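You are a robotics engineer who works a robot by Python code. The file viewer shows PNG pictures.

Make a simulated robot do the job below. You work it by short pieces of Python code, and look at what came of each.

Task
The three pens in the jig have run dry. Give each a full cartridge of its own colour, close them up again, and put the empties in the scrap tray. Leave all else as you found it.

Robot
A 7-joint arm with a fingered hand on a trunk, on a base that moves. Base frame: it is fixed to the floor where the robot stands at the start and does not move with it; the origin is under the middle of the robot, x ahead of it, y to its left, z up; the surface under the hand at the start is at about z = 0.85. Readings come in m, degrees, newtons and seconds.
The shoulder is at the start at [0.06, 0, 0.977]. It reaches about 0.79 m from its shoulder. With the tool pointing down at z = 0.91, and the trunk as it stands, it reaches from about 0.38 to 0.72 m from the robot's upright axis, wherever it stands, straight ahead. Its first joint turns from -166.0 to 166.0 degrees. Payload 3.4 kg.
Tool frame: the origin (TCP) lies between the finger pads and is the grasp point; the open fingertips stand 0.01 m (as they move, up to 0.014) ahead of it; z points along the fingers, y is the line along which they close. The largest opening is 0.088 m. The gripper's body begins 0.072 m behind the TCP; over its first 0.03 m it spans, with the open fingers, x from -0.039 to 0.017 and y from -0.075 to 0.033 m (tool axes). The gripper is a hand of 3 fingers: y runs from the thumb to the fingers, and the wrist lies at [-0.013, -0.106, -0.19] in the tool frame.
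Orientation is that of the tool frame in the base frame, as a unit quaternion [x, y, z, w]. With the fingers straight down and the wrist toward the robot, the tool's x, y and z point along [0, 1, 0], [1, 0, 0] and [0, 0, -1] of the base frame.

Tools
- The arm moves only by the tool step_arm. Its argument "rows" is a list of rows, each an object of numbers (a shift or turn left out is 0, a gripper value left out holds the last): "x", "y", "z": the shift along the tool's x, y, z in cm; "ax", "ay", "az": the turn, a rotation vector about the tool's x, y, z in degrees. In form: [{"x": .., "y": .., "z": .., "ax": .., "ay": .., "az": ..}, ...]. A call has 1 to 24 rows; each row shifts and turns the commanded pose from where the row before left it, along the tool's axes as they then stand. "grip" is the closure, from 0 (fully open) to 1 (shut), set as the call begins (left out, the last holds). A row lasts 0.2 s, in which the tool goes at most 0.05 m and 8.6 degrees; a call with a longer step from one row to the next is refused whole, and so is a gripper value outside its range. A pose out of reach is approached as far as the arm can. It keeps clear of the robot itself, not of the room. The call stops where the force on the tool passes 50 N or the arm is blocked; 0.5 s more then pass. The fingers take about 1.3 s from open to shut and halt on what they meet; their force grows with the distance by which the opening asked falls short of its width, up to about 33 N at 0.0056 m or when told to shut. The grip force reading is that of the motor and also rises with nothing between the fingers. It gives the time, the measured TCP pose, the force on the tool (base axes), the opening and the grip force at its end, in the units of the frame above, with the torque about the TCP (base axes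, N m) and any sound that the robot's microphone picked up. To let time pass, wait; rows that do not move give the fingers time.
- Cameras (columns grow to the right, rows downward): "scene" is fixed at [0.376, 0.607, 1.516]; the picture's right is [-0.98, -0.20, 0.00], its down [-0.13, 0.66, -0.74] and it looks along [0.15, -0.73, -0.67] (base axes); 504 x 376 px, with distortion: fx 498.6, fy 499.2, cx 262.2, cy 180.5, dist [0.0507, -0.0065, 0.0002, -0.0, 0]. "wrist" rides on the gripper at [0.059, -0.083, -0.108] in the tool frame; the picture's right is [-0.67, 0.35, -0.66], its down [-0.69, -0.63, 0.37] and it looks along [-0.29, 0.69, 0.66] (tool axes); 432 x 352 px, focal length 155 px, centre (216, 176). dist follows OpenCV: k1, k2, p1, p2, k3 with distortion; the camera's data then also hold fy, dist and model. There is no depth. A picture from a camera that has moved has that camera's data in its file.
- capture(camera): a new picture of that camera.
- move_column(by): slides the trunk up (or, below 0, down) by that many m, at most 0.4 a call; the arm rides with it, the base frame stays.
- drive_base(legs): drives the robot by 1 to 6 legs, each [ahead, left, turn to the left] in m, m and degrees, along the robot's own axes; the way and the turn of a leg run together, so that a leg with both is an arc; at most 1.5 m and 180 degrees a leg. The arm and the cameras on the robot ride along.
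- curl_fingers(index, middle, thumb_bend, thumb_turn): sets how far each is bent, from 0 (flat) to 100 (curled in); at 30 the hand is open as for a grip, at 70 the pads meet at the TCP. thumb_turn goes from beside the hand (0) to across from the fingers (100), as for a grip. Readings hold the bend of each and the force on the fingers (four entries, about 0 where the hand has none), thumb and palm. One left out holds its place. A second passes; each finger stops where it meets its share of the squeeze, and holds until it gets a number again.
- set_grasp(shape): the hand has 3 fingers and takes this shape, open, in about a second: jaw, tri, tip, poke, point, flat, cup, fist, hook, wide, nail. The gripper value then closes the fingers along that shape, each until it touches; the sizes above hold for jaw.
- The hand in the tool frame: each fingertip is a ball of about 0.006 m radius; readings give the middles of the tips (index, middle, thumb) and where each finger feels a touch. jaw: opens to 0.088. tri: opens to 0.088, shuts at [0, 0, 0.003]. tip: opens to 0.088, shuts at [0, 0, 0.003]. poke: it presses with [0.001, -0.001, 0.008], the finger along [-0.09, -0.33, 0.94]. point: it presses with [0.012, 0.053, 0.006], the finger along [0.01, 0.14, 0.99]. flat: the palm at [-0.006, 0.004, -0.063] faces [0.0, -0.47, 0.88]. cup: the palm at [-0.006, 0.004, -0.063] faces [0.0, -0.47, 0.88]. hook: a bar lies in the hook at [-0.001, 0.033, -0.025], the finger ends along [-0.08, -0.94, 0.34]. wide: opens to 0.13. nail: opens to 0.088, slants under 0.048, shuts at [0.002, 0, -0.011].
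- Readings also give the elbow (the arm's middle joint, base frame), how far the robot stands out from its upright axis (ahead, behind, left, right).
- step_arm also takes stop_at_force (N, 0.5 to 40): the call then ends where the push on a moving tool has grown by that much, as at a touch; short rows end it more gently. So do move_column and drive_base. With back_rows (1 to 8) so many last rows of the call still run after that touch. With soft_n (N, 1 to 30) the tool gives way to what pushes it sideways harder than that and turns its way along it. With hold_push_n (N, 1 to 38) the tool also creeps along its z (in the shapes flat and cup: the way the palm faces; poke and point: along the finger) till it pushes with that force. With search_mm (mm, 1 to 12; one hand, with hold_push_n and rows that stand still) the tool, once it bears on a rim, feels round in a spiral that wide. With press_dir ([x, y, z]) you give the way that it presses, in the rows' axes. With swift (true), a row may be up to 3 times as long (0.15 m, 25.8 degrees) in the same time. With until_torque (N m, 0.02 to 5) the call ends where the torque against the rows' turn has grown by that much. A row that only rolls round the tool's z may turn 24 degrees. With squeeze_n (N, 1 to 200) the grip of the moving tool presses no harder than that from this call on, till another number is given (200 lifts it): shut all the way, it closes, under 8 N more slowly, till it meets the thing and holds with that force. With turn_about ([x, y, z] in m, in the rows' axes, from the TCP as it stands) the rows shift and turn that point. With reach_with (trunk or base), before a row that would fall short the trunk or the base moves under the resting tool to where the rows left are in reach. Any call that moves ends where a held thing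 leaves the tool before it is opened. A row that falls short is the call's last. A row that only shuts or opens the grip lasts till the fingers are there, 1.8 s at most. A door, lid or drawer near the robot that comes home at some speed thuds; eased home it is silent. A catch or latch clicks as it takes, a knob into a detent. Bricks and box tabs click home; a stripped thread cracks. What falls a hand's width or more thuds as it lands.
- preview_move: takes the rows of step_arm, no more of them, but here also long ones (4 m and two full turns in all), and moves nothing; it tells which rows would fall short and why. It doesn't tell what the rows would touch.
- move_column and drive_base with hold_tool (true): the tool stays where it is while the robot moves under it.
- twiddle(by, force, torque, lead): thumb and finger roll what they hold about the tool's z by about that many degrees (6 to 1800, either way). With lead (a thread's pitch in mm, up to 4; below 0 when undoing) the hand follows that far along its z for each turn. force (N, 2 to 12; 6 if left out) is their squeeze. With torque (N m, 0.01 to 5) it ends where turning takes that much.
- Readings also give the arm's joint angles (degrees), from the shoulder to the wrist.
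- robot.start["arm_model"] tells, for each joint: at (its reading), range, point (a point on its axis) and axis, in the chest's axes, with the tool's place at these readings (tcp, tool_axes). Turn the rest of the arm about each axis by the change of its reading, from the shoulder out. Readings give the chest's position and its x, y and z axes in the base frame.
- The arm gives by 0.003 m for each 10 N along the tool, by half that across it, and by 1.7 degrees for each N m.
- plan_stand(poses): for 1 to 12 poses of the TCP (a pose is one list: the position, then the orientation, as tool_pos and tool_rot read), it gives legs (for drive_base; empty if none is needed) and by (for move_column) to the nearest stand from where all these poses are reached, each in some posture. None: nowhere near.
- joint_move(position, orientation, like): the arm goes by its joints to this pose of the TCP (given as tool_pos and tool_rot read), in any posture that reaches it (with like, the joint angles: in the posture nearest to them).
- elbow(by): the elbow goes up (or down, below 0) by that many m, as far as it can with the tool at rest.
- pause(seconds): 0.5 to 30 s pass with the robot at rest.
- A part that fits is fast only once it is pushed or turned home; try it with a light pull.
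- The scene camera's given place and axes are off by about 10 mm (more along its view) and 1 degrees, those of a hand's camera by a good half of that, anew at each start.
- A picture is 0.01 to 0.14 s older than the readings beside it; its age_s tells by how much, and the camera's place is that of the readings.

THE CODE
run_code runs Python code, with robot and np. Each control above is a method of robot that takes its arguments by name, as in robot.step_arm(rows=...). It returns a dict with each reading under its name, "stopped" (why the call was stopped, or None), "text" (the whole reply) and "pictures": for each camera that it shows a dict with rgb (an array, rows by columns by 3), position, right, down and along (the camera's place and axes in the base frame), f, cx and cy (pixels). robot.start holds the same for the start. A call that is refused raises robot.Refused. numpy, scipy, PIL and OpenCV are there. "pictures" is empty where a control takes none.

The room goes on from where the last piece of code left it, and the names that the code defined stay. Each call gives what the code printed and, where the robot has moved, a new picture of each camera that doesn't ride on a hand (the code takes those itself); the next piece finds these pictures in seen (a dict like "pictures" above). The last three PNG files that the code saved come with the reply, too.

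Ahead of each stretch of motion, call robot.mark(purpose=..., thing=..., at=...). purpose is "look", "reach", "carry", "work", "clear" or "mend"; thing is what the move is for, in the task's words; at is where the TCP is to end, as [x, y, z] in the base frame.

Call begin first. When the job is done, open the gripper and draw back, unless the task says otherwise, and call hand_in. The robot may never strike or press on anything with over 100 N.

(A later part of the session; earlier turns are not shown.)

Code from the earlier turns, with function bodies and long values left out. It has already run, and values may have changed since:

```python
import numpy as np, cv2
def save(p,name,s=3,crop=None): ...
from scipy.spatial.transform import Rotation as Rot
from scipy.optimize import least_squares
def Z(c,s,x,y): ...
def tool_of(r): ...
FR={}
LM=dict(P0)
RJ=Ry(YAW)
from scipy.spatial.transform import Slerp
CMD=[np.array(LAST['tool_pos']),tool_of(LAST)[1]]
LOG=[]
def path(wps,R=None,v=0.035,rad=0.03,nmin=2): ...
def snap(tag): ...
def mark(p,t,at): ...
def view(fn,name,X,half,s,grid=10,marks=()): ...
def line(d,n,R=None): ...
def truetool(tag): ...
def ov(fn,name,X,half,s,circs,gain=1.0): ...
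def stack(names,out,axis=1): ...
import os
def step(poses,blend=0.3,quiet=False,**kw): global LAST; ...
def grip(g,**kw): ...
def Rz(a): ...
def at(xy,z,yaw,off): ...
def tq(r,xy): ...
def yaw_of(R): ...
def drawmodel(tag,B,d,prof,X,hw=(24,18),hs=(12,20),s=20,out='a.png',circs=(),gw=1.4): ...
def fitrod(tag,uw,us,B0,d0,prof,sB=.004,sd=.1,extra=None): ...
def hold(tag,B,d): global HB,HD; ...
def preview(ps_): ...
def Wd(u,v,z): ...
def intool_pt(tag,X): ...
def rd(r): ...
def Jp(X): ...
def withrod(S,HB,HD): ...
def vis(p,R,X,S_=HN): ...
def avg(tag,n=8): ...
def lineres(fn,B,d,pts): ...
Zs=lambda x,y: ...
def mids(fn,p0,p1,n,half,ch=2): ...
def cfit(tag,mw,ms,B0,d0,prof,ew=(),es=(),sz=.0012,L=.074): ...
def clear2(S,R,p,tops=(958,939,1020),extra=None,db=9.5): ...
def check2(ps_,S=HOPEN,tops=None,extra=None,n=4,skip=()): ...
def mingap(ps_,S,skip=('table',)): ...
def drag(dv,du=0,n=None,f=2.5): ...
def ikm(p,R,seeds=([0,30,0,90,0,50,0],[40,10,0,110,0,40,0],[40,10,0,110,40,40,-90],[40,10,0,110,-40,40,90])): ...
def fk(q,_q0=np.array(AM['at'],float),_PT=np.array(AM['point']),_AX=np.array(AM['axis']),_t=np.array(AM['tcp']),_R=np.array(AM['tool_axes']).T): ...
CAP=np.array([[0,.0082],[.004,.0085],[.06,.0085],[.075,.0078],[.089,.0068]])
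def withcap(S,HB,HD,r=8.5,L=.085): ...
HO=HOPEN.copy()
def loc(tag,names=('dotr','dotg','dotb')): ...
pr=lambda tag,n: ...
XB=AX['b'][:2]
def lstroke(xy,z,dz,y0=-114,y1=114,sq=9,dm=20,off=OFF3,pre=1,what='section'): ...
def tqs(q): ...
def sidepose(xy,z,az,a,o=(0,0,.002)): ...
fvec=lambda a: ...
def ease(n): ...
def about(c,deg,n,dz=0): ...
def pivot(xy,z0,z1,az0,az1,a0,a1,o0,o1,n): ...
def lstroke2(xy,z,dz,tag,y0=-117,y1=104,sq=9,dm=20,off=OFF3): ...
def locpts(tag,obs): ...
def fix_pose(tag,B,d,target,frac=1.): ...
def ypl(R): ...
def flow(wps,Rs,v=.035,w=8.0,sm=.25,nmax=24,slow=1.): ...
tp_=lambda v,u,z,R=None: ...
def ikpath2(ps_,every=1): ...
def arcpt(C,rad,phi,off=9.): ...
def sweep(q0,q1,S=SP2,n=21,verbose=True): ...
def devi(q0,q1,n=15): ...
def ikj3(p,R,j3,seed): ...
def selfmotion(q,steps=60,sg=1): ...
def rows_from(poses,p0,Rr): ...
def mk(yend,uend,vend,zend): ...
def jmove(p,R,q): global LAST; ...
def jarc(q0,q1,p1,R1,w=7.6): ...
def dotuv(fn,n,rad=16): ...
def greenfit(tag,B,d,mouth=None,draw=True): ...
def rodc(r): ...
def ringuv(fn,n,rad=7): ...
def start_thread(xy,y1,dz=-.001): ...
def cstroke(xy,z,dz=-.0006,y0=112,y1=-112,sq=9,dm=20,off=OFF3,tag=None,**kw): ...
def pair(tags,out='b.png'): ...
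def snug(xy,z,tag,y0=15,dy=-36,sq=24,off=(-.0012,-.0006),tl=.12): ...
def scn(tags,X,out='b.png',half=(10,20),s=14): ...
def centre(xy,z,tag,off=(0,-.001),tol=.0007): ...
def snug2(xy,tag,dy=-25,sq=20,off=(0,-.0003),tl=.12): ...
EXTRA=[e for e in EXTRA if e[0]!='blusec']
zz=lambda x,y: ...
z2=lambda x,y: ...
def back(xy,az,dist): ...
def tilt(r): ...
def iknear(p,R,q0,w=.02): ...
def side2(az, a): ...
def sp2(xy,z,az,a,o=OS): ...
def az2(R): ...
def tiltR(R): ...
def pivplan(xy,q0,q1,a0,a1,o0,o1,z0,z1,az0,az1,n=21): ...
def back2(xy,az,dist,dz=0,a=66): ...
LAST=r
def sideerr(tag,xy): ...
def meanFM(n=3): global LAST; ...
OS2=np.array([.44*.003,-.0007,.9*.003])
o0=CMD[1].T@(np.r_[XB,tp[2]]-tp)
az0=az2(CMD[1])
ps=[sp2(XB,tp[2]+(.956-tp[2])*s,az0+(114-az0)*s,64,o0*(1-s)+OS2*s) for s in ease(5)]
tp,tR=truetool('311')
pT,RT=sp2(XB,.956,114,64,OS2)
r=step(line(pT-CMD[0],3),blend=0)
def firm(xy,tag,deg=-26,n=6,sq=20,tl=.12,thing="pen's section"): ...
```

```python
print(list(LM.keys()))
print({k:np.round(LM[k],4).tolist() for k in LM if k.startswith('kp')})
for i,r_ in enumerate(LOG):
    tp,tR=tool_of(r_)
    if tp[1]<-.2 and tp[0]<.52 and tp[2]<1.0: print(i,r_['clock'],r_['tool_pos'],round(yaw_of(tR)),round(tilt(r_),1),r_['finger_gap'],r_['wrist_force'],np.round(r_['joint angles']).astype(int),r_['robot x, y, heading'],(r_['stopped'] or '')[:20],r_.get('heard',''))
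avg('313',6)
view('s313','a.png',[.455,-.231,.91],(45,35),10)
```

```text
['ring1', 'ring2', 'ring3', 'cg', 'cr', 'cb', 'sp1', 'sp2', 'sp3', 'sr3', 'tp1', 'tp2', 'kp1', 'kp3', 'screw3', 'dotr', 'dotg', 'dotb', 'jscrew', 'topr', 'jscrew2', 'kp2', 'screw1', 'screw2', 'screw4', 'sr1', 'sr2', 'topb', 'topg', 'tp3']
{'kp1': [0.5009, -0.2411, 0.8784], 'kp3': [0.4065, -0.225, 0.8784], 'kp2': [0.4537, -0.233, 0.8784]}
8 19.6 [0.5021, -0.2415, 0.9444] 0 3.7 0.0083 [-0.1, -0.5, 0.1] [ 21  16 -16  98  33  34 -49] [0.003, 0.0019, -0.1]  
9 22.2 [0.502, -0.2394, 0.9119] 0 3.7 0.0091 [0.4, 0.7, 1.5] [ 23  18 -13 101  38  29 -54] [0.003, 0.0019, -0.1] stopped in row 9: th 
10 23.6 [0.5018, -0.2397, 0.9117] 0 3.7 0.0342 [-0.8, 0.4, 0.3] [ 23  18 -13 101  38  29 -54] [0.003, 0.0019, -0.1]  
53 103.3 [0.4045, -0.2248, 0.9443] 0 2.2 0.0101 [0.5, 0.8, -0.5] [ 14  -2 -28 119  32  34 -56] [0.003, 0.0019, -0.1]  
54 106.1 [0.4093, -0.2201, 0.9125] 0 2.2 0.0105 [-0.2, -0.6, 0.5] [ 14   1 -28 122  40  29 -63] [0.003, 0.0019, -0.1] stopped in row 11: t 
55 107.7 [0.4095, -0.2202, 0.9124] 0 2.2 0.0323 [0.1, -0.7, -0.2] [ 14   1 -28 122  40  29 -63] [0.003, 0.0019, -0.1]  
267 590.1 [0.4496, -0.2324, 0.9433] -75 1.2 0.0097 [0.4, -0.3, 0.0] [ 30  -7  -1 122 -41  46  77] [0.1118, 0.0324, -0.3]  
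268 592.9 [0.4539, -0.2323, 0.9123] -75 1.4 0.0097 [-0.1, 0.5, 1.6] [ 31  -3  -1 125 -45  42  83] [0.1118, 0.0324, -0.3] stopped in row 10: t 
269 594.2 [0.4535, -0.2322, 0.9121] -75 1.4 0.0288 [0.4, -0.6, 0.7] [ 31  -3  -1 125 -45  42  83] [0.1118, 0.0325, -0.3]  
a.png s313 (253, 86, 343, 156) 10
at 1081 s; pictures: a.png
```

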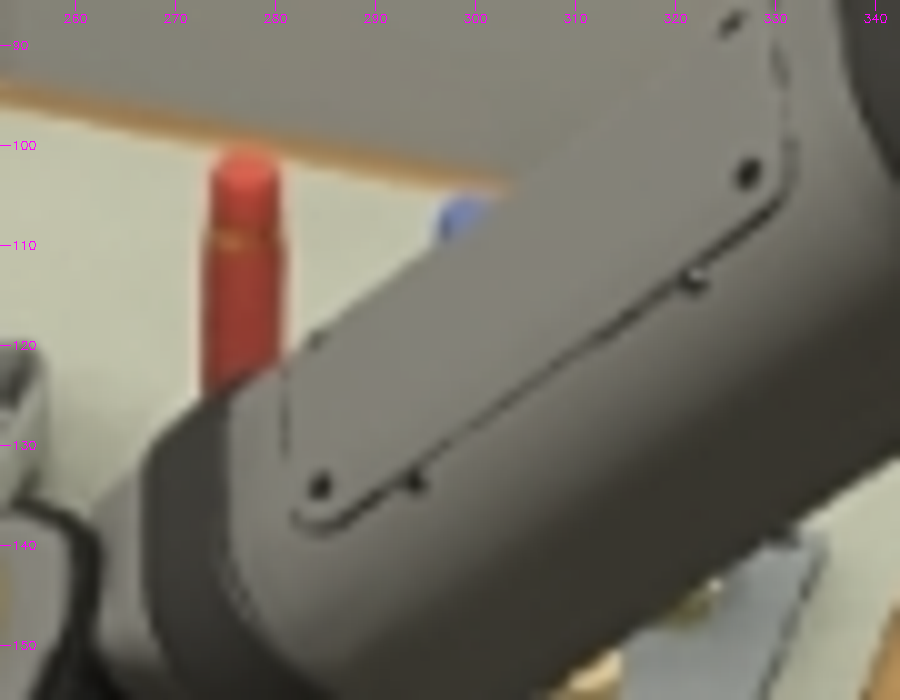

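```python
KB=LM['kp2'][:2].copy(); KR=LM['kp1'][:2].copy(); KG=LM['kp3'][:2].copy()
ov('s301','a.png',[.455,-.231,.91],(36,30),14,[(np.r_[k,z],rr) for k in (KR,KB,KG) for z,rr in((.857,.0082),(.946,.0068))])
q0=np.array(LAST['joint angles']); ch=np.array(LAST['chest position']); print(q0,CMD[0],LAST['tool_pos'])
f=CMD[1][:,2].copy(); f[2]=0; f/=np.linalg.norm(f)
pa=CMD[0]-f*.024+[0,0,.012]; qa,e=iknear(pa,CMD[1],q0)
pH,RH=at(KB,.985,-75,(0,0))
for j3 in (-15,0):
    q1,e=ikj3(pH,RH,j3,(30,-7,j3,122,-41,46,77)); print(np.round(qa),np.round(q1),e)
    F=[fk(qa*(1-s)+q1*s) for s in np.linspace(0,1,21)]; ps=[(f_[0]+ch,f_[1]) for f_ in F]
    print(np.round([Jp(p) for p,_ in ps[::2]]).astype(int).tolist()); print([ (round(tiltR(R)),round(az2(R))) for _,R in ps[::2]])
    check2(ps,HO,n=4)
```

```text
a.png s301 (262, 91, 334, 151) 14
[ -9.6   7.8  -5.2 127.2  82.3 -50.7  24.6] [ 0.6317 -0.0827  0.956 ] [0.6329, -0.0828, 0.9578]
[-11.   2.  -4. 133.  83. -53.  25.] [ 15.  -8. -15. 116. -39.  55.  72.] 2.5679039629065106e-13
[[-28, -70, 968], [2, -49, 987], [20, -31, 1001], [26, -18, 1006], [23, -14, 1003], [11, -23, 993], [-8, -46, 979], [-34, -83, 968], [-67, -132, 962], [-107, -189, 967], [-155, -248, 985]]
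[(64, 88), (67, 99), (68, 109), (66, 118), (61, 125), (54, 129), (45, 130), (35, 128), (24, 122), (12, 114), (0, 105)]
[(-7.5, 'pen2', [-9, 33, -15], 3), (-6.5, 'pen1', [0, -24, 0], 10), (17.9, 'redcap', [5, 21, 2], 19), (19.8, 'blucap', [-9, 19, 2], 19)]
[-11.   2.  -4. 133.  83. -53.  25.] [ 31.  -8.  -0. 116. -36.  54.  70.] 1.723605966682462e-12
[[-28, -70, 968], [2, -51, 987], [20, -34, 1000], [27, -23, 1005], [24, -20, 1003], [12, -29, 993], [-6, -52, 981], [-32, -88, 969], [-66, -135, 963], [-106, -191, 967], [-155, -248, 985]]
[(64, 88), (67, 98), (68, 108), (66, 117), (61, 124), (54, 128), (45, 129), (35, 127), (24, 122), (12, 114), (0, 105)]
[(-6.5, 'pen2', [-9, 25, -2], 2), (-3.8, 'pen1', [0, -24, 0], 10), (18.0, 'redcap', [5, 21, 2], 19), (20.1, 'blucap', [-9, 19, 2], 19)]
at 1081 s; pictures: a.png
```

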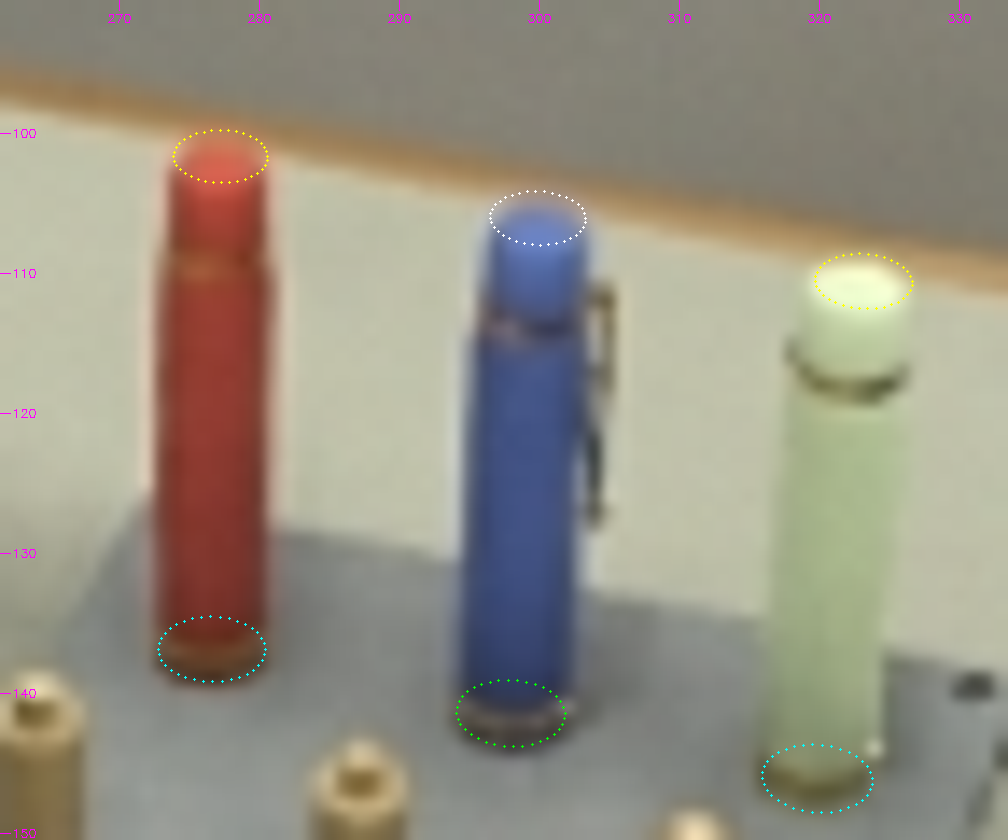

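```python
wps=[pa,Wd(-.035,-.12,.990),Wd(-.065,-.19,1.005),Wd(-.12,-.235,1.0),pH]
Rs=[CMD[1],side2(100,58),side2(110,42),side2(110,18),RH]
ps=flow(wps,Rs,v=.04,w=7.5,sm=.2)
check2(ps,HO,n=4); q=ikpath2(ps); preview(ps)
```

```text
rows 13 max turn 7.3 shift 3.1
[(10.3, 'pen2', [0, -22, 2], 0), (28.5, 'pen1', [0, -31, -7], 0), (30.4, 'blucap', [-9, 19, 2], 12), (38.3, 'redcap', [5, 21, 2], 10)]
0 [-10   5  -5 130  81 -52  26] 0.0
1 [ -8  -3  -7 135  79 -46  21] 0.0
2 [ -4  -9 -12 137  75 -34  12] 0.0
3 [  0 -13 -17 135  82 -23  -8] 0.0
4 [ -5 -16 -28 132 103 -19 -41] 0.1
5 [-17 -20 -42 128 120 -24 -68] 0.0
6 [-21 -22 -46 125 125 -32 -81] 0.0
7 [-23 -22 -48 123 128 -39 -89] 0.0
8 [-24 -21 -49 120 130 -46 -95] 0.0
9 [-24 -19 -49 118 130 -52 -98] 0.0
10 [ -24  -16  -49  117  131  -57 -100] 0.0
11 [ -24  -14  -50  116  131  -59 -101] 0.0
12 [ -24  -13  -50  116  132  -60 -102] 0.0
every row is in reach
fingertips at the last pose, as now bent (base frame): [[0.462, -0.251, 0.984], [0.447, -0.253, 0.984], [0.452, -0.213, 0.986]]
at 1081 s; pictures: scene
```

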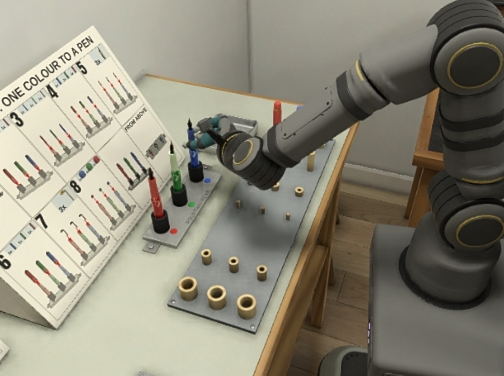

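```python
from scipy.interpolate import CubicSpline, PchipInterpolator
def wristpath(wps,ss,q0,q1,R1,sw=lambda s:s,w=7.4,v=.04,N=60):
    P=PchipInterpolator(ss,np.array([CMD[0]]+list(wps))); out=[]; q=q0.copy(); Q=[]
    e0=CMD[0]-(fk(q0)[0]+ch)
    for s in np.linspace(0,1,N):
        u=sw(s); ql=q0*(1-u)+q1*u
        r_=least_squares(lambda x:np.r_[(fk(x)[0]+ch+e0*(1-s)-P(s))*1000,(x-ql)*np.array([.02,.02,.1,.02,.2,.2,.2])],q); q=r_.x; Q.append(q.copy()); out.append((P(s),fk(q)[1]))
    RR=Rot.from_matrix([o[1] for o in out]); X=np.array([o[0] for o in out])
    d=np.r_[0,np.cumsum(np.maximum(np.linalg.norm(np.diff(X,axis=0),axis=1)/v,np.degrees((RR[:-1].inv()*RR[1:]).magnitude())/w))]
    n=int(np.ceil(d[-1]+2)); wt=np.ones(n); wt[0]=.35; wt[1]=.7; wt[-1]=.3; wt[-2]=.65; u=np.cumsum(wt)/wt.sum()*d[-1]; sl=Slerp(d,RR)
    ps=[(np.array([np.interp(x,d,X[:,k]) for k in range(3)]),sl(min(x,d[-1])).as_matrix()) for x in u[:-1]]+[(np.array(wps[-1]),R1)]
    rw=rows_from(ps,*CMD); print('rows',n,'max turn %.1f shift %.1f'%(max(np.linalg.norm([x['ax'],x['ay'],x['az']]) for x in rw),max(np.linalg.norm([x['x'],x['y'],x['z']]) for x in rw)))
    return ps,np.array(Q)
q1,e=ikj3(pH,RH,-3,(30,-7,0,122,-41,46,77))
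ps,Q=wristpath([pa,Wd(-.032,-.105,.995),Wd(-.05,-.165,1.015),Wd(-.11,-.225,1.01),pH],[0,.12,.3,.55,.8,1],q0,q1,RH,sw=lambda s:np.clip((s-.08)/.92,0,1))
print(np.round(Q[::6]).astype(int)); print([(round(tiltR(R)),round(az2(R))) for _,R in ps])
check2(ps,HO,n=4); q=ikpath2(ps,every=2)
```

```text
rows 15 max turn 6.9 shift 3.6
[[-10   8  -5 127  82 -51  25]
 [ -9   1  -5 134  80 -48  26]
 [ -2  -7  -5 139  66 -37  31]
 [  8 -11  -5 139  53 -25  36]
 [ 17 -13  -5 138  40 -13  41]
 [ 24 -15  -5 134  27  -2  46]
 [ 29 -15  -5 129  14  10  51]
 [ 33 -15  -4 125   0  21  56]
 [ 34 -15  -4 121 -13  33  61]
 [ 32 -12  -3 117 -26  45  66]]
[(63, 89), (64, 92), (66, 99), (66, 105), (61, 109), (55, 111), (48, 111), (41, 110), (34, 109), (27, 108), (20, 107), (13, 106), (7, 106), (2, 105), (0, 105)]
[(9.6, 'pen2', [5, 21, 2], 0), (27.3, 'pen1', [0, -31, -7], 0), (30.4, 'blucap', [-9, 19, 2], 14), (40.6, 'redcap', [5, 21, 2], 13)]
0 [-10   4  -5 131  82 -51  25] 0.0
2 [ -6  -7 -10 139  66 -37  31] 0.0
4 [  5 -15 -20 136  51  -9  23] 0.0
6 [ 44 -15   8 128  25  14  39] 0.0
8 [ 56 -16  14 123   7  27  48] 0.0
10 [ 61 -14  21 119  -8  38  55] 0.0
12 [ 64 -11  27 116 -23  47  62] 0.0
14 [ 64  -9  30 116 -30  52  66] 0.0
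at 1081 s; pictures: none, as the robot has not moved
```

```python
mark('reach','blue cap',np.r_[KB,.912])
r=step(ps,grip=.64,squeeze_n=12); print(r['joint angles'])
snap('314'); save(FR['w314']['p'],'b.png',2)
```

```text
t 1085.2 pos [ 0.454  -0.2332  0.9895] cmd [ 0.4538 -0.2331  0.9864] rot [ -0.2   1.  -75.1] F [-0.1, 0.9, -0.8] M [0.01, 0.0, 0.01] gap 0.0302 gf 0.0 ff [0.1, 0.0, 0.0, 0.0, 0.1, 0.0] stopped None {}
[81.0, -10.6, 45.2, 114.1, -25.7, 51.9, 61.7]
at 1085 s; pictures: scene, b.png
```

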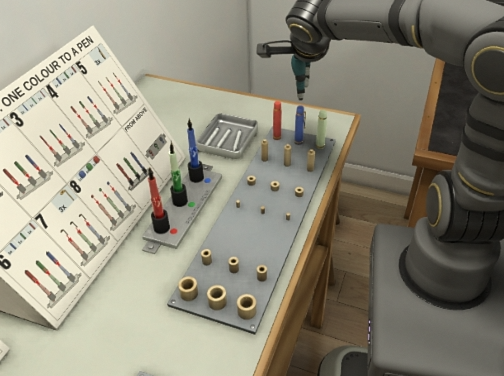

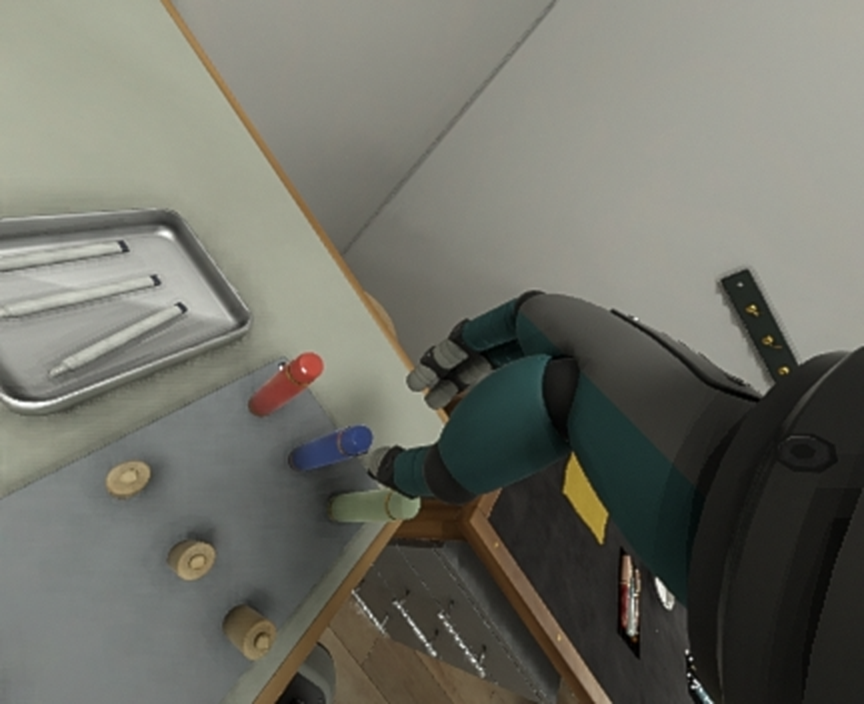

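```python
ov('w314','b.png',[.455,-.231,.92],(48,48),10,[(np.r_[k,z],rr) for k in (KR,KB,KG) for z,rr in((.857,.0082),(.945,.0062))])
print(FR['w314']['tp'])
```

```text
b.png w314 (120, 173, 216, 269) 10
[ 0.454  -0.2332  0.9895]
at 1085 s; pictures: b.png
```

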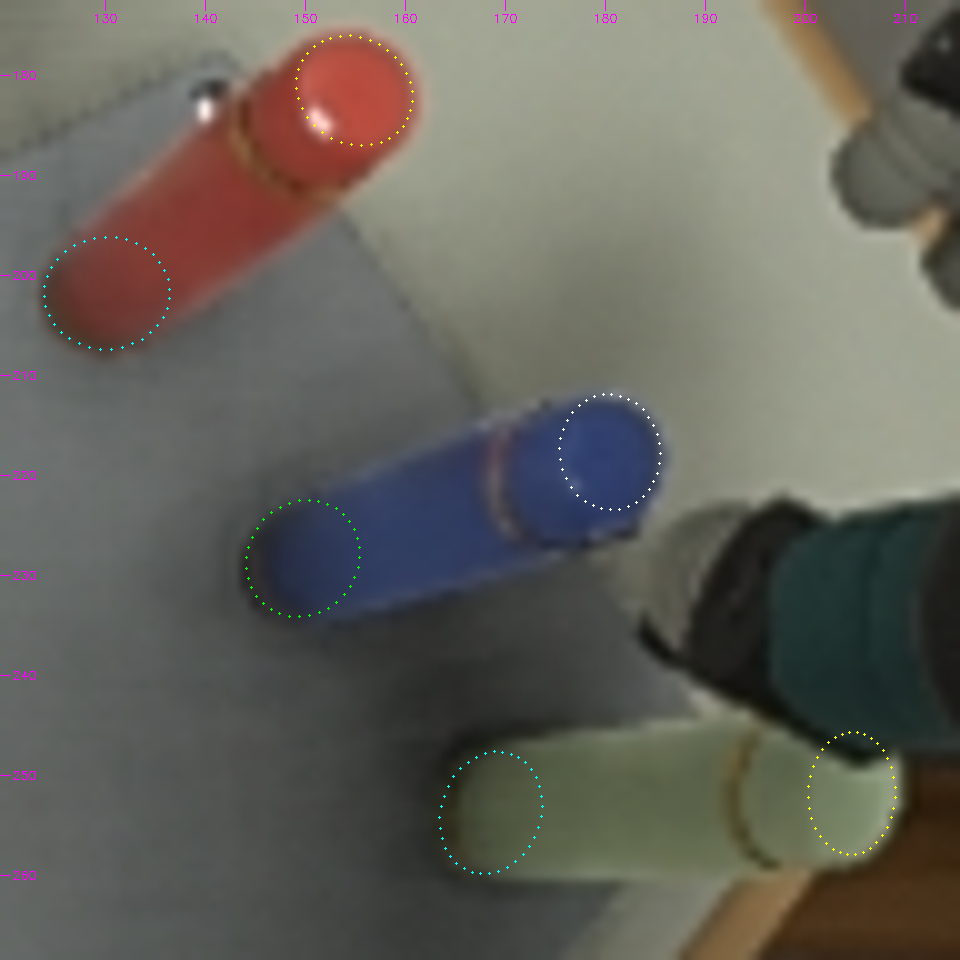

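```python
pg,Rg=at(KB,.912,-75,(0.0,-.0005))
tp=np.array(LAST['tool_pos']); tgt=pg+(CMD[0]-tp)*.4
Rc=Rot.from_rotvec(np.radians([0.1,-.6,0])).as_matrix()@Rg
r=step(path([tgt],Rc,v=.025),blend=0); print(r['joint angles'])
snap('315'); intool_pt('315',np.r_[KB,.912])
ov('w315','b.png',np.r_[KB,.9],(48,40),10,[(np.r_[k,z],rr) for k in (KR,KB,KG) for z,rr in((.857,.0082),(.945,.0062))]); scn(['315'],np.r_[KB,.91],'a.png',(30,30),12)
```

```text
t 1086.6 pos [ 0.4535 -0.2298  0.9132] cmd [ 0.4537 -0.2335  0.9107] rot [  0.1   0.7 -75. ] F [-0.2, 0.2, -0.3] M [0.03, 0.04, 0.01] gap 0.0302 gf 0.0 ff [0.0, 0.0, 0.0, 0.1, 0.1, 0.0] stopped None {}
[81.9, -4.0, 49.4, 124.0, -39.5, 42.2, 78.4]
in tool [-0.1  3.2  1.2]
b.png w315 (149, 169, 245, 249) 10
at 1087 s; pictures: scene, b.png, a.png
```

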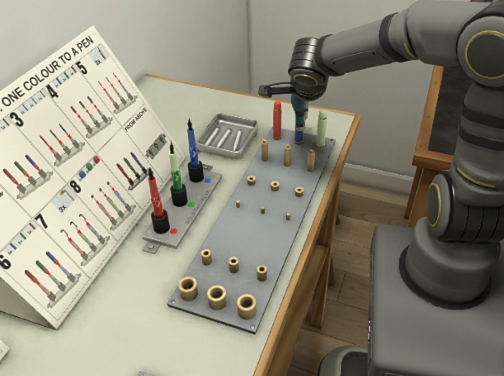

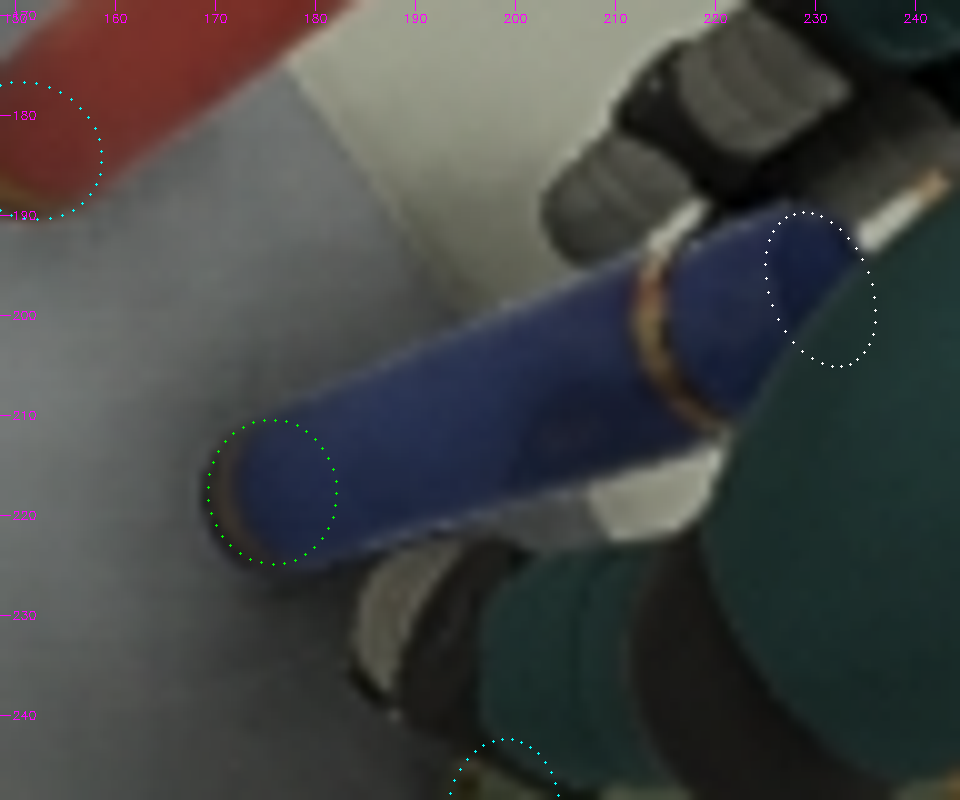

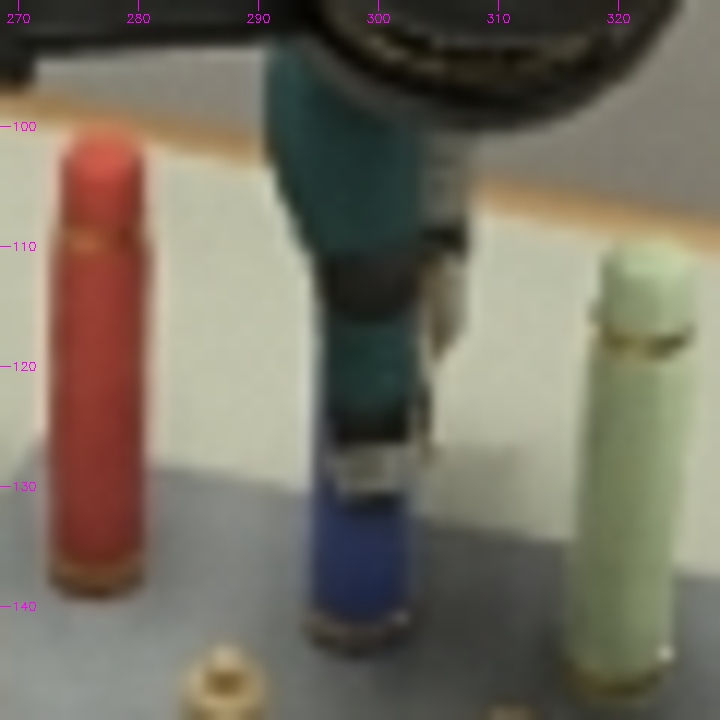

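```python
r=step(line(CMD[1]@np.array([0,.003,0.0005]),2),blend=0,quiet=True)
snap('316'); e=intool_pt('316',np.r_[KB,.912])
if abs(e[0])<1.3e-3 and abs(e[1]+.0005)<1.8e-3:
    r=grip(1.0,quiet=True,squeeze_n=12); rd(r); print(r['tool_pos'],r['finger_gap'])
    snap('317'); ov('w317','b.png',np.r_[KB,.9],(48,40),10,[(np.r_[k,z],rr) for k in (KR,KB,KG) for z,rr in((.857,.0082),(.945,.0062))]); scn(['317'],np.r_[KB,.91],'a.png',(30,30),12)
```

```text
in tool [ 1.9 -2.7 -0.7]
at 1088 s; pictures: scene
```

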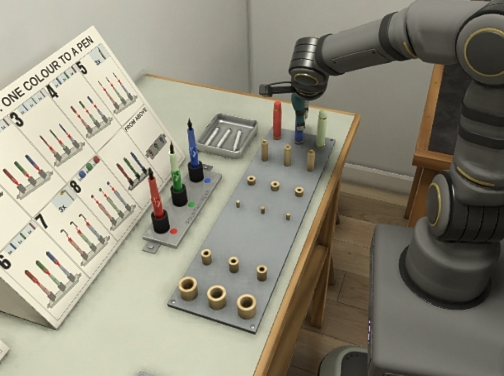

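```python
print(LAST['tool_pos'],CMD[0],LAST['joint angles'])
snap('317'); intool_pt('317',np.r_[KB,.912])
ov('w317','b.png',np.r_[KB,.9],(58,45),9,[(np.r_[k,z],rr) for k in (KR,KB,KG) for z,rr in((.857,.0082),(.945,.0062))]); scn(['315','317'],np.r_[KB,.91],'a.png',(16,30),12)
```

```text
[0.4521, -0.2359, 0.9113] [ 0.454  -0.2365  0.9102] [82.2, -3.1, 49.2, 123.6, -40.5, 42.0, 78.6]
in tool [ 1.9 -2.7 -0.7]
b.png w317 (136, 167, 252, 257) 9
at 1088 s; pictures: b.png, a.png
```

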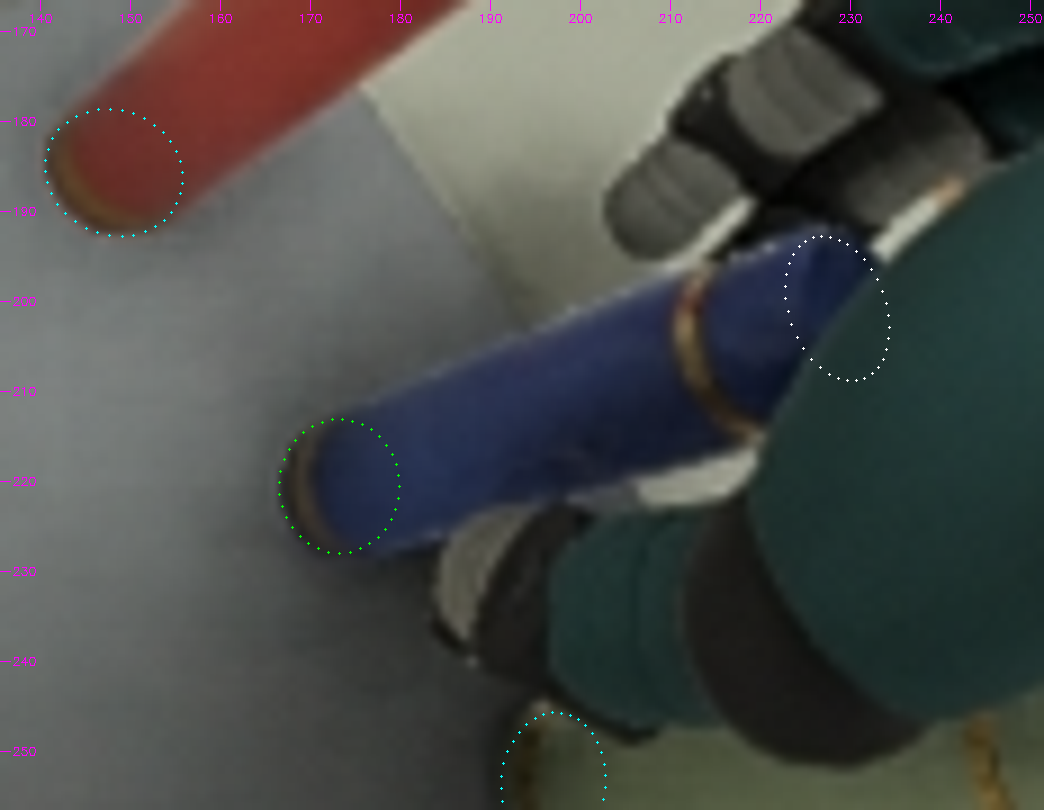

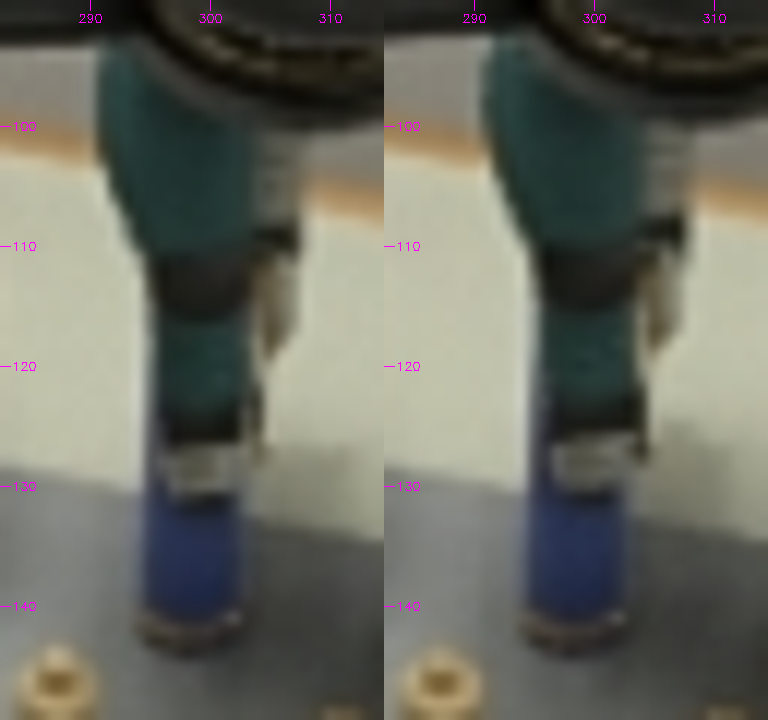

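```python
r=step(line(CMD[1]@np.array([.0014,-.0016,0]),2),blend=0,quiet=True)
snap('318'); e=intool_pt('318',np.r_[KB,.912])
if abs(e[0])<1.4e-3 and abs(e[1]+.0005)<2.3e-3:
    r=grip(1.0,quiet=True,squeeze_n=12); rd(r); print(r['tool_pos'],r['finger_gap'])
    snap('319'); ov('w319','b.png',np.r_[KB,.9],(48,40),10,[(np.r_[k,z],rr) for k in (KR,KB,KG) for z,rr in((.857,.0082),(.945,.0062))]); scn(['319'],np.r_[KB,.91],'a.png',(30,30),12)
```

```text
in tool [-1.1 -1.7 -0.7]
t 1089.9 bend [64.0, 64.0, 66.0, 100.0] ff [7.4, 5.2, 0.0, 0.0, 11.5, 0.0] F [0.3, 0.6, -0.7] tips [[4.6, 12.0, 3.5], [-9.2, 12.7, 2.7], [-0.1, -9.9, 2.7]] touch [[3.0, 9.2, 3.4], [-6.7, 9.9, 3.0], [0.1, -6.9, 3.2]] None 
[0.4551, -0.2342, 0.911] 0.0104
b.png w319 (150, 176, 246, 256) 10
at 1090 s; pictures: scene, b.png, a.png
```

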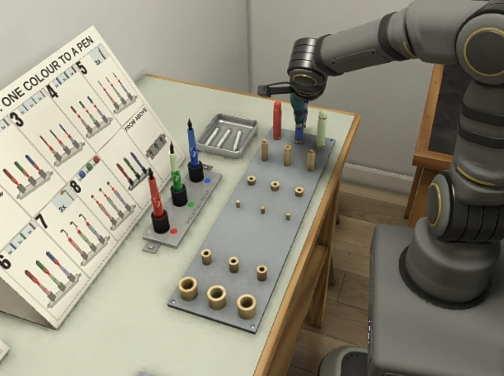

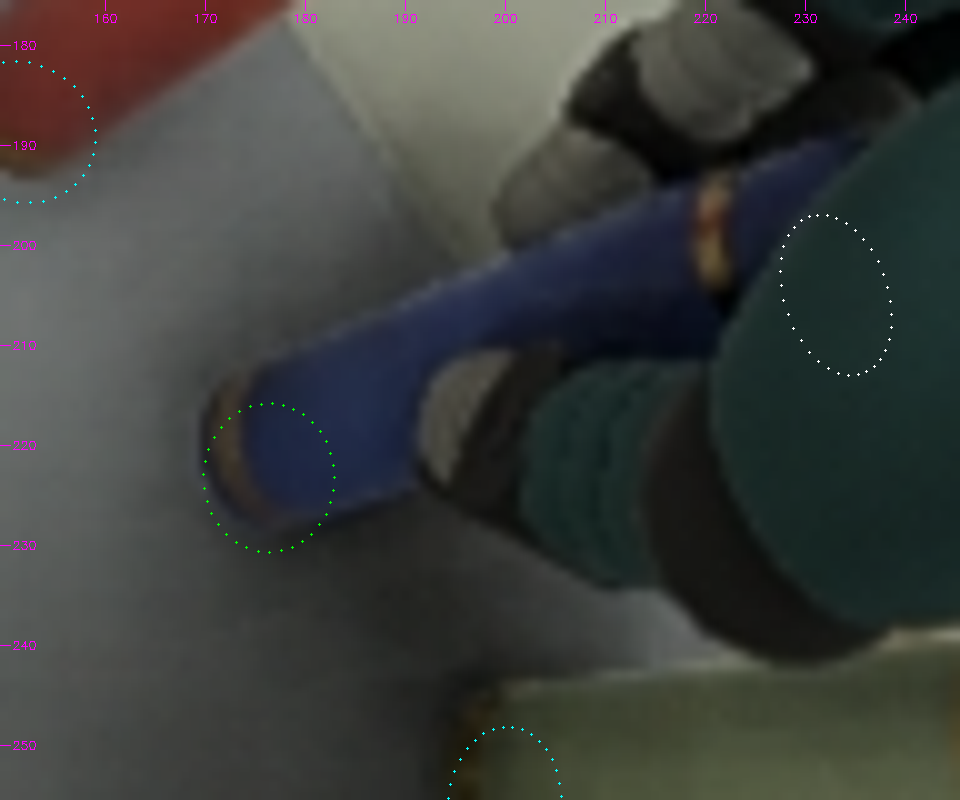

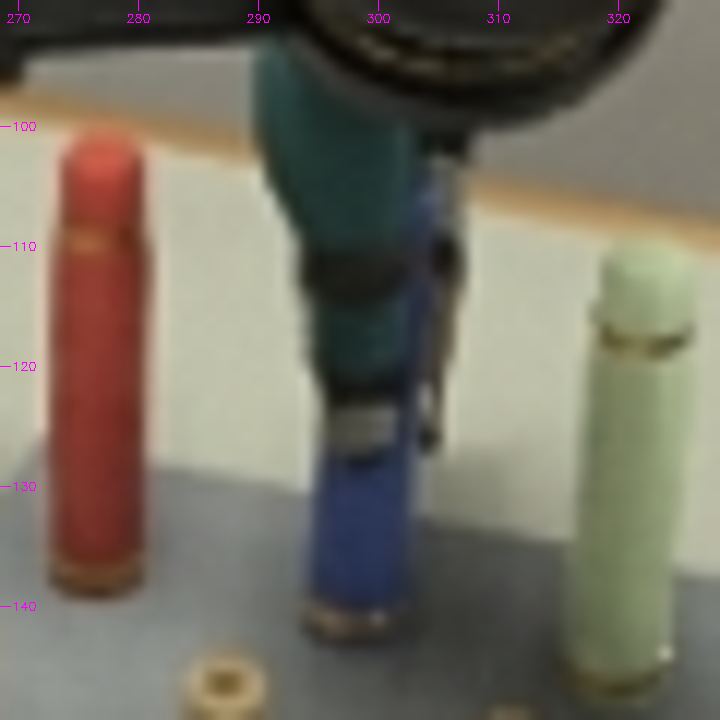

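```python
ch=np.array(LAST['chest position'])
HB=np.array([0,0,.055]); HD=np.array([0,0,-1.])
EX_NB=[e for e in EXTRA if e[0]!='blucap']
pV,RV=at(XB,1.066,0,(-.001,0))
p0=CMD[0].copy()
wps=[p0+[0,0,.04],p0+[0,0,.115],Wd(-.075,-.16,1.075),pV]
Rs=[CMD[1],CMD[1],Rz(-35)@RJ,RV]
ps=flow(wps,Rs,v=.035,w=7.5,sm=.2)
S=withcap(HO,HB,HD)
check2(ps,S,extra=EX_NB,n=5,skip=('plate','table')); q=ikpath2(ps,every=2)
print(np.round([Jp(p) for p,_ in ps]).astype(int).tolist())
```

```text
rows 16 max turn 7.2 shift 3.4
[(15.0, 'pen2', [0, 0, 46], 15), (22.7, 'redcap', [8, 28, -35], 0), (29.2, 'grncap', [0, -27, -38], 0), (40.6, 'tp2', [0, -31, -7], 0), (53.9, 'tp3', [0, -31, -7], 0)]
0 [ 82  -5  48 123 -38  42  77] 0.0
2 [ 79 -11  44 116 -27  49  64] 0.0
4 [ 76 -13  40 108 -20  55  51] 0.0
6 [ 71 -12  39 105 -14  54  38] 0.0
8 [ 67 -10  38 100  -9  54  25] 0.0
10 [64 -5 40 96 -5 53 14] 0.0
12 [60  1 43 91 -3 51  4] 0.0
14 [58  7 45 86 -4 52 -2] 0.0
15 [57  8 46 85 -4 52 -3] 0.0
[[-153, -249, 921], [-153, -249, 944], [-153, -249, 977], [-152, -249, 1011], [-141, -236, 1033], [-127, -220, 1042], [-114, -204, 1050], [-100, -188, 1059], [-86, -172, 1068], [-71, -155, 1074], [-56, -137, 1073], [-41, -118, 1071], [-26, -99, 1069], [-13, -84, 1067], [-4, -73, 1066], [-1, -69, 1066]]
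at 1090 s; pictures: none, as the robot has not moved
```

```python
mark('carry','blue cap',np.r_[XB,.987])
ps2=[(p0+[0,0,.004],CMD[1]),(p0+[0,0,.014],CMD[1]),(p0+[0,0,.034],CMD[1])]+ps[2:]
r=step(ps2); rd(r); print(r['joint angles'],r['elbow'])
snap('320'); avg('320',4); loc('320'); save(FR['w320']['p'],'b.png',2); scn(['320'],np.r_[XB,1.03],'a.png',(22,42),11)
```

```text
t 1094.0 pos [ 0.6386 -0.0823  1.0668] cmd [ 0.636  -0.0818  1.0662] rot [ 0.4  0.9 -0.1] F [0.0, -0.3, -0.4] M [0.04, 0.0, -0.05] gap 0.0099 gf 11.9 ff [7.1, 6.5, 0.0, 0.0, 12.0, 0.1] stopped None {}
t 1094.0 bend [65.0, 64.0, 67.0, 100.0] ff [7.1, 6.5, 0.0, 0.0, 12.0, 0.1] F [0.0, -0.3, -0.4] tips [[4.6, 12.0, 3.5], [-10.2, 11.9, 3.2], [0.1, -10.1, 2.4]] touch [[3.2, 9.2, 3.6], [-8.0, 10.5, 3.1], [-1.2, -6.2, 3.3]] None 
[55.7, 10.5, 45.0, 83.0, -5.9, 53.4, -2.0] [0.2293, -0.0133, 1.226]
['dotr', 'dotg', 'dotb'] 320 d [ 0.1  0.6 -0.2  0.2 -0.1  0. ] cost 0.4 [ 0.6387 -0.0817  1.0666]
at 1094 s; pictures: scene, b.png, a.png
```

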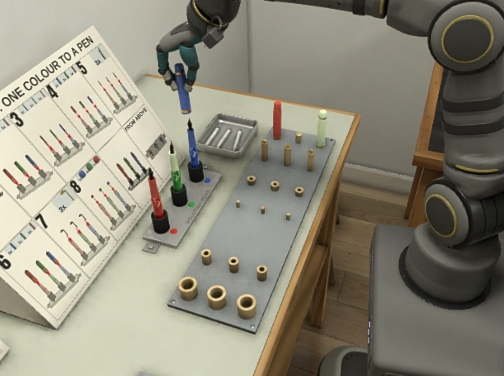

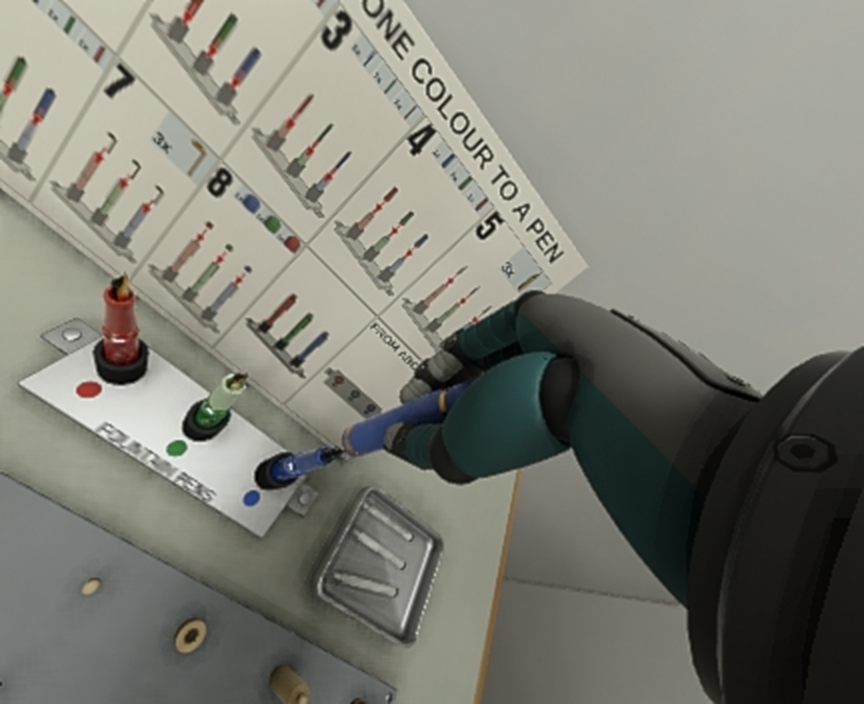

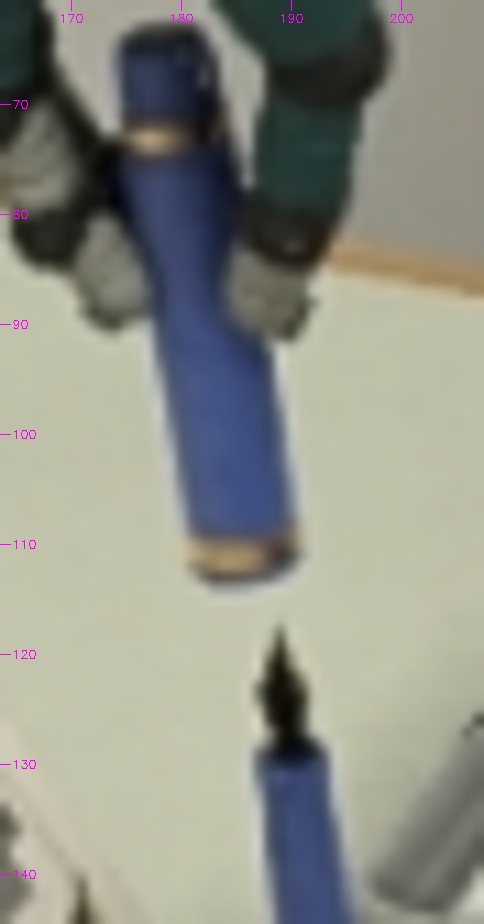

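```python
tp,tR=truetool('320'); B0=tp+tR@np.array([-.001,-.001,.055]); d0=tR@np.array([-.02,.05,-1.]); d0/=np.linalg.norm(d0)
drawmodel('320',B0,d0,CAP,B0+d0*.035,hw=(42,26),hs=(12,32),s=12,out='a.png',circs=[(np.r_[XB,.9775],.0057)])
```

```text
c1.png w320 (152, 187, 236, 239) 12
c2.png s320 (171, 62, 195, 126) 12
at 1094 s; pictures: a.png
```

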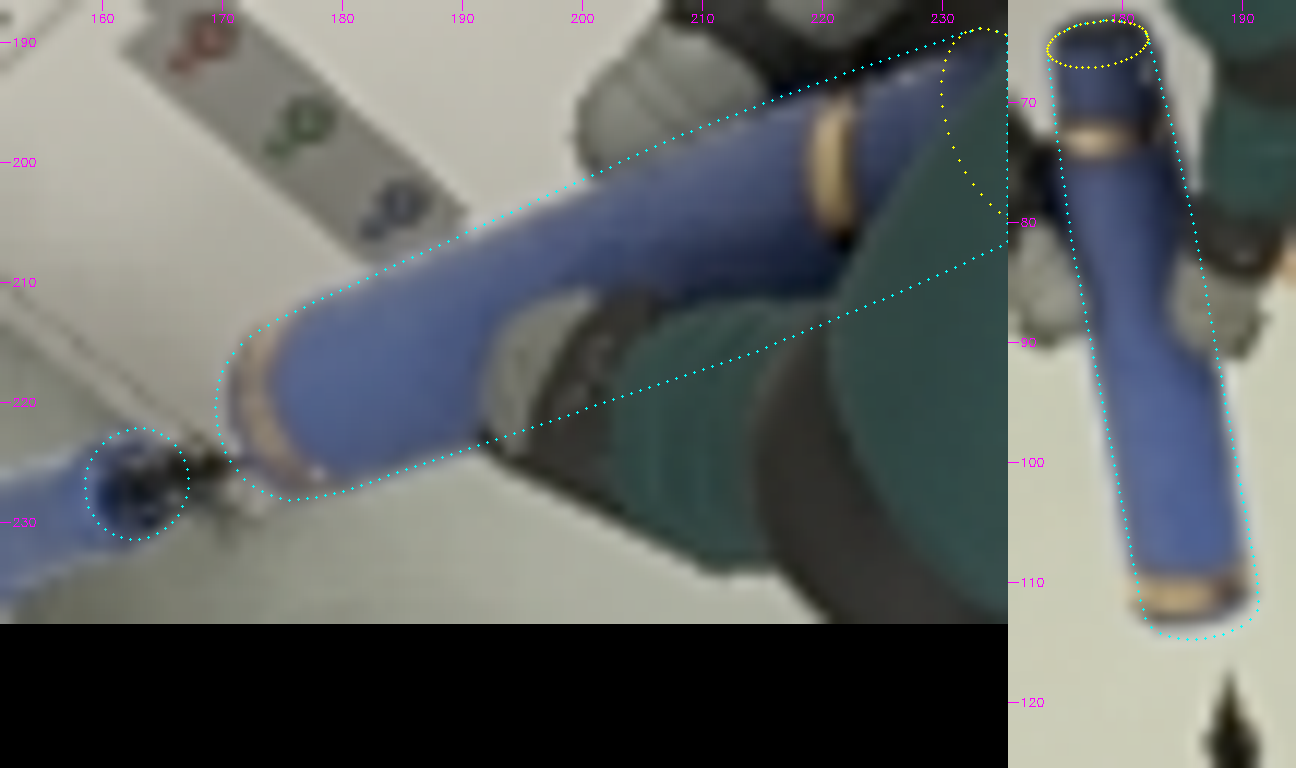

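```python
cw=(152,187); cs=(171,62)
uw=[Z(cw,12,x,y) for x,y in((320,295),(400,261),(470,236),(560,198),(600,183),(760,112),(830,88),(920,60),(226,400),(235,360),(245,455),(290,490),(350,482),(420,462),(478,443))]
us=[Z(cs,12,x-1008,y) for x,y in((1094,350),(1110,450),(1125,550),(1131,595),(1222,400),(1233,480),(1245,560),(1251,595),(1190,627),(1100,16),(1055,50),(1057,100),(1152,50))]
B,d=fitrod('320',uw,us,B0,d0,CAP); hold('320',B,d)
drawmodel('320',B,d,CAP,B0+d0*.035,hw=(42,26),hs=(12,32),s=12,out='a.png',circs=[(np.r_[XB,.9775],.0057)])
print('mouth - pen',np.round((B[:2]-XB)*1000,1))
# where the nib tip and section top really are
ov('s320','b.png',np.r_[XB,.97],(12,25),18,[(np.r_[XB,.9775],.0057),(np.r_[XB,.996],.0005),(np.r_[XB,.94],.0065)])
```

```text
B [ 0.6379 -0.0826  1.012 ] lean deg [ 2.6 -2.4] res [ 0.2  0.1 -0.2 -0.3 -0.5  0.2  0.1  0.1  0.1  0.  -0.   0.2 -0.1  0.1 -0.  -0.2 -0.1  0.   0.2 -0.1 -0.2 -0.2 -0.  -0.6 -0.1 -0.2 -0.  -0.4] sd [0.26 0.34 0.63 0.39 0.44]
in tool: foot [-1.2  0.2 54.5] axis [-0.029  0.034 -0.999]
c1.png w320 (152, 187, 236, 239) 12
c2.png s320 (171, 62, 195, 126) 12
mouth - pen [ 3.1 -0. ]
b.png s320 (178, 106, 202, 156) 18
at 1094 s; pictures: a.png, b.png
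```

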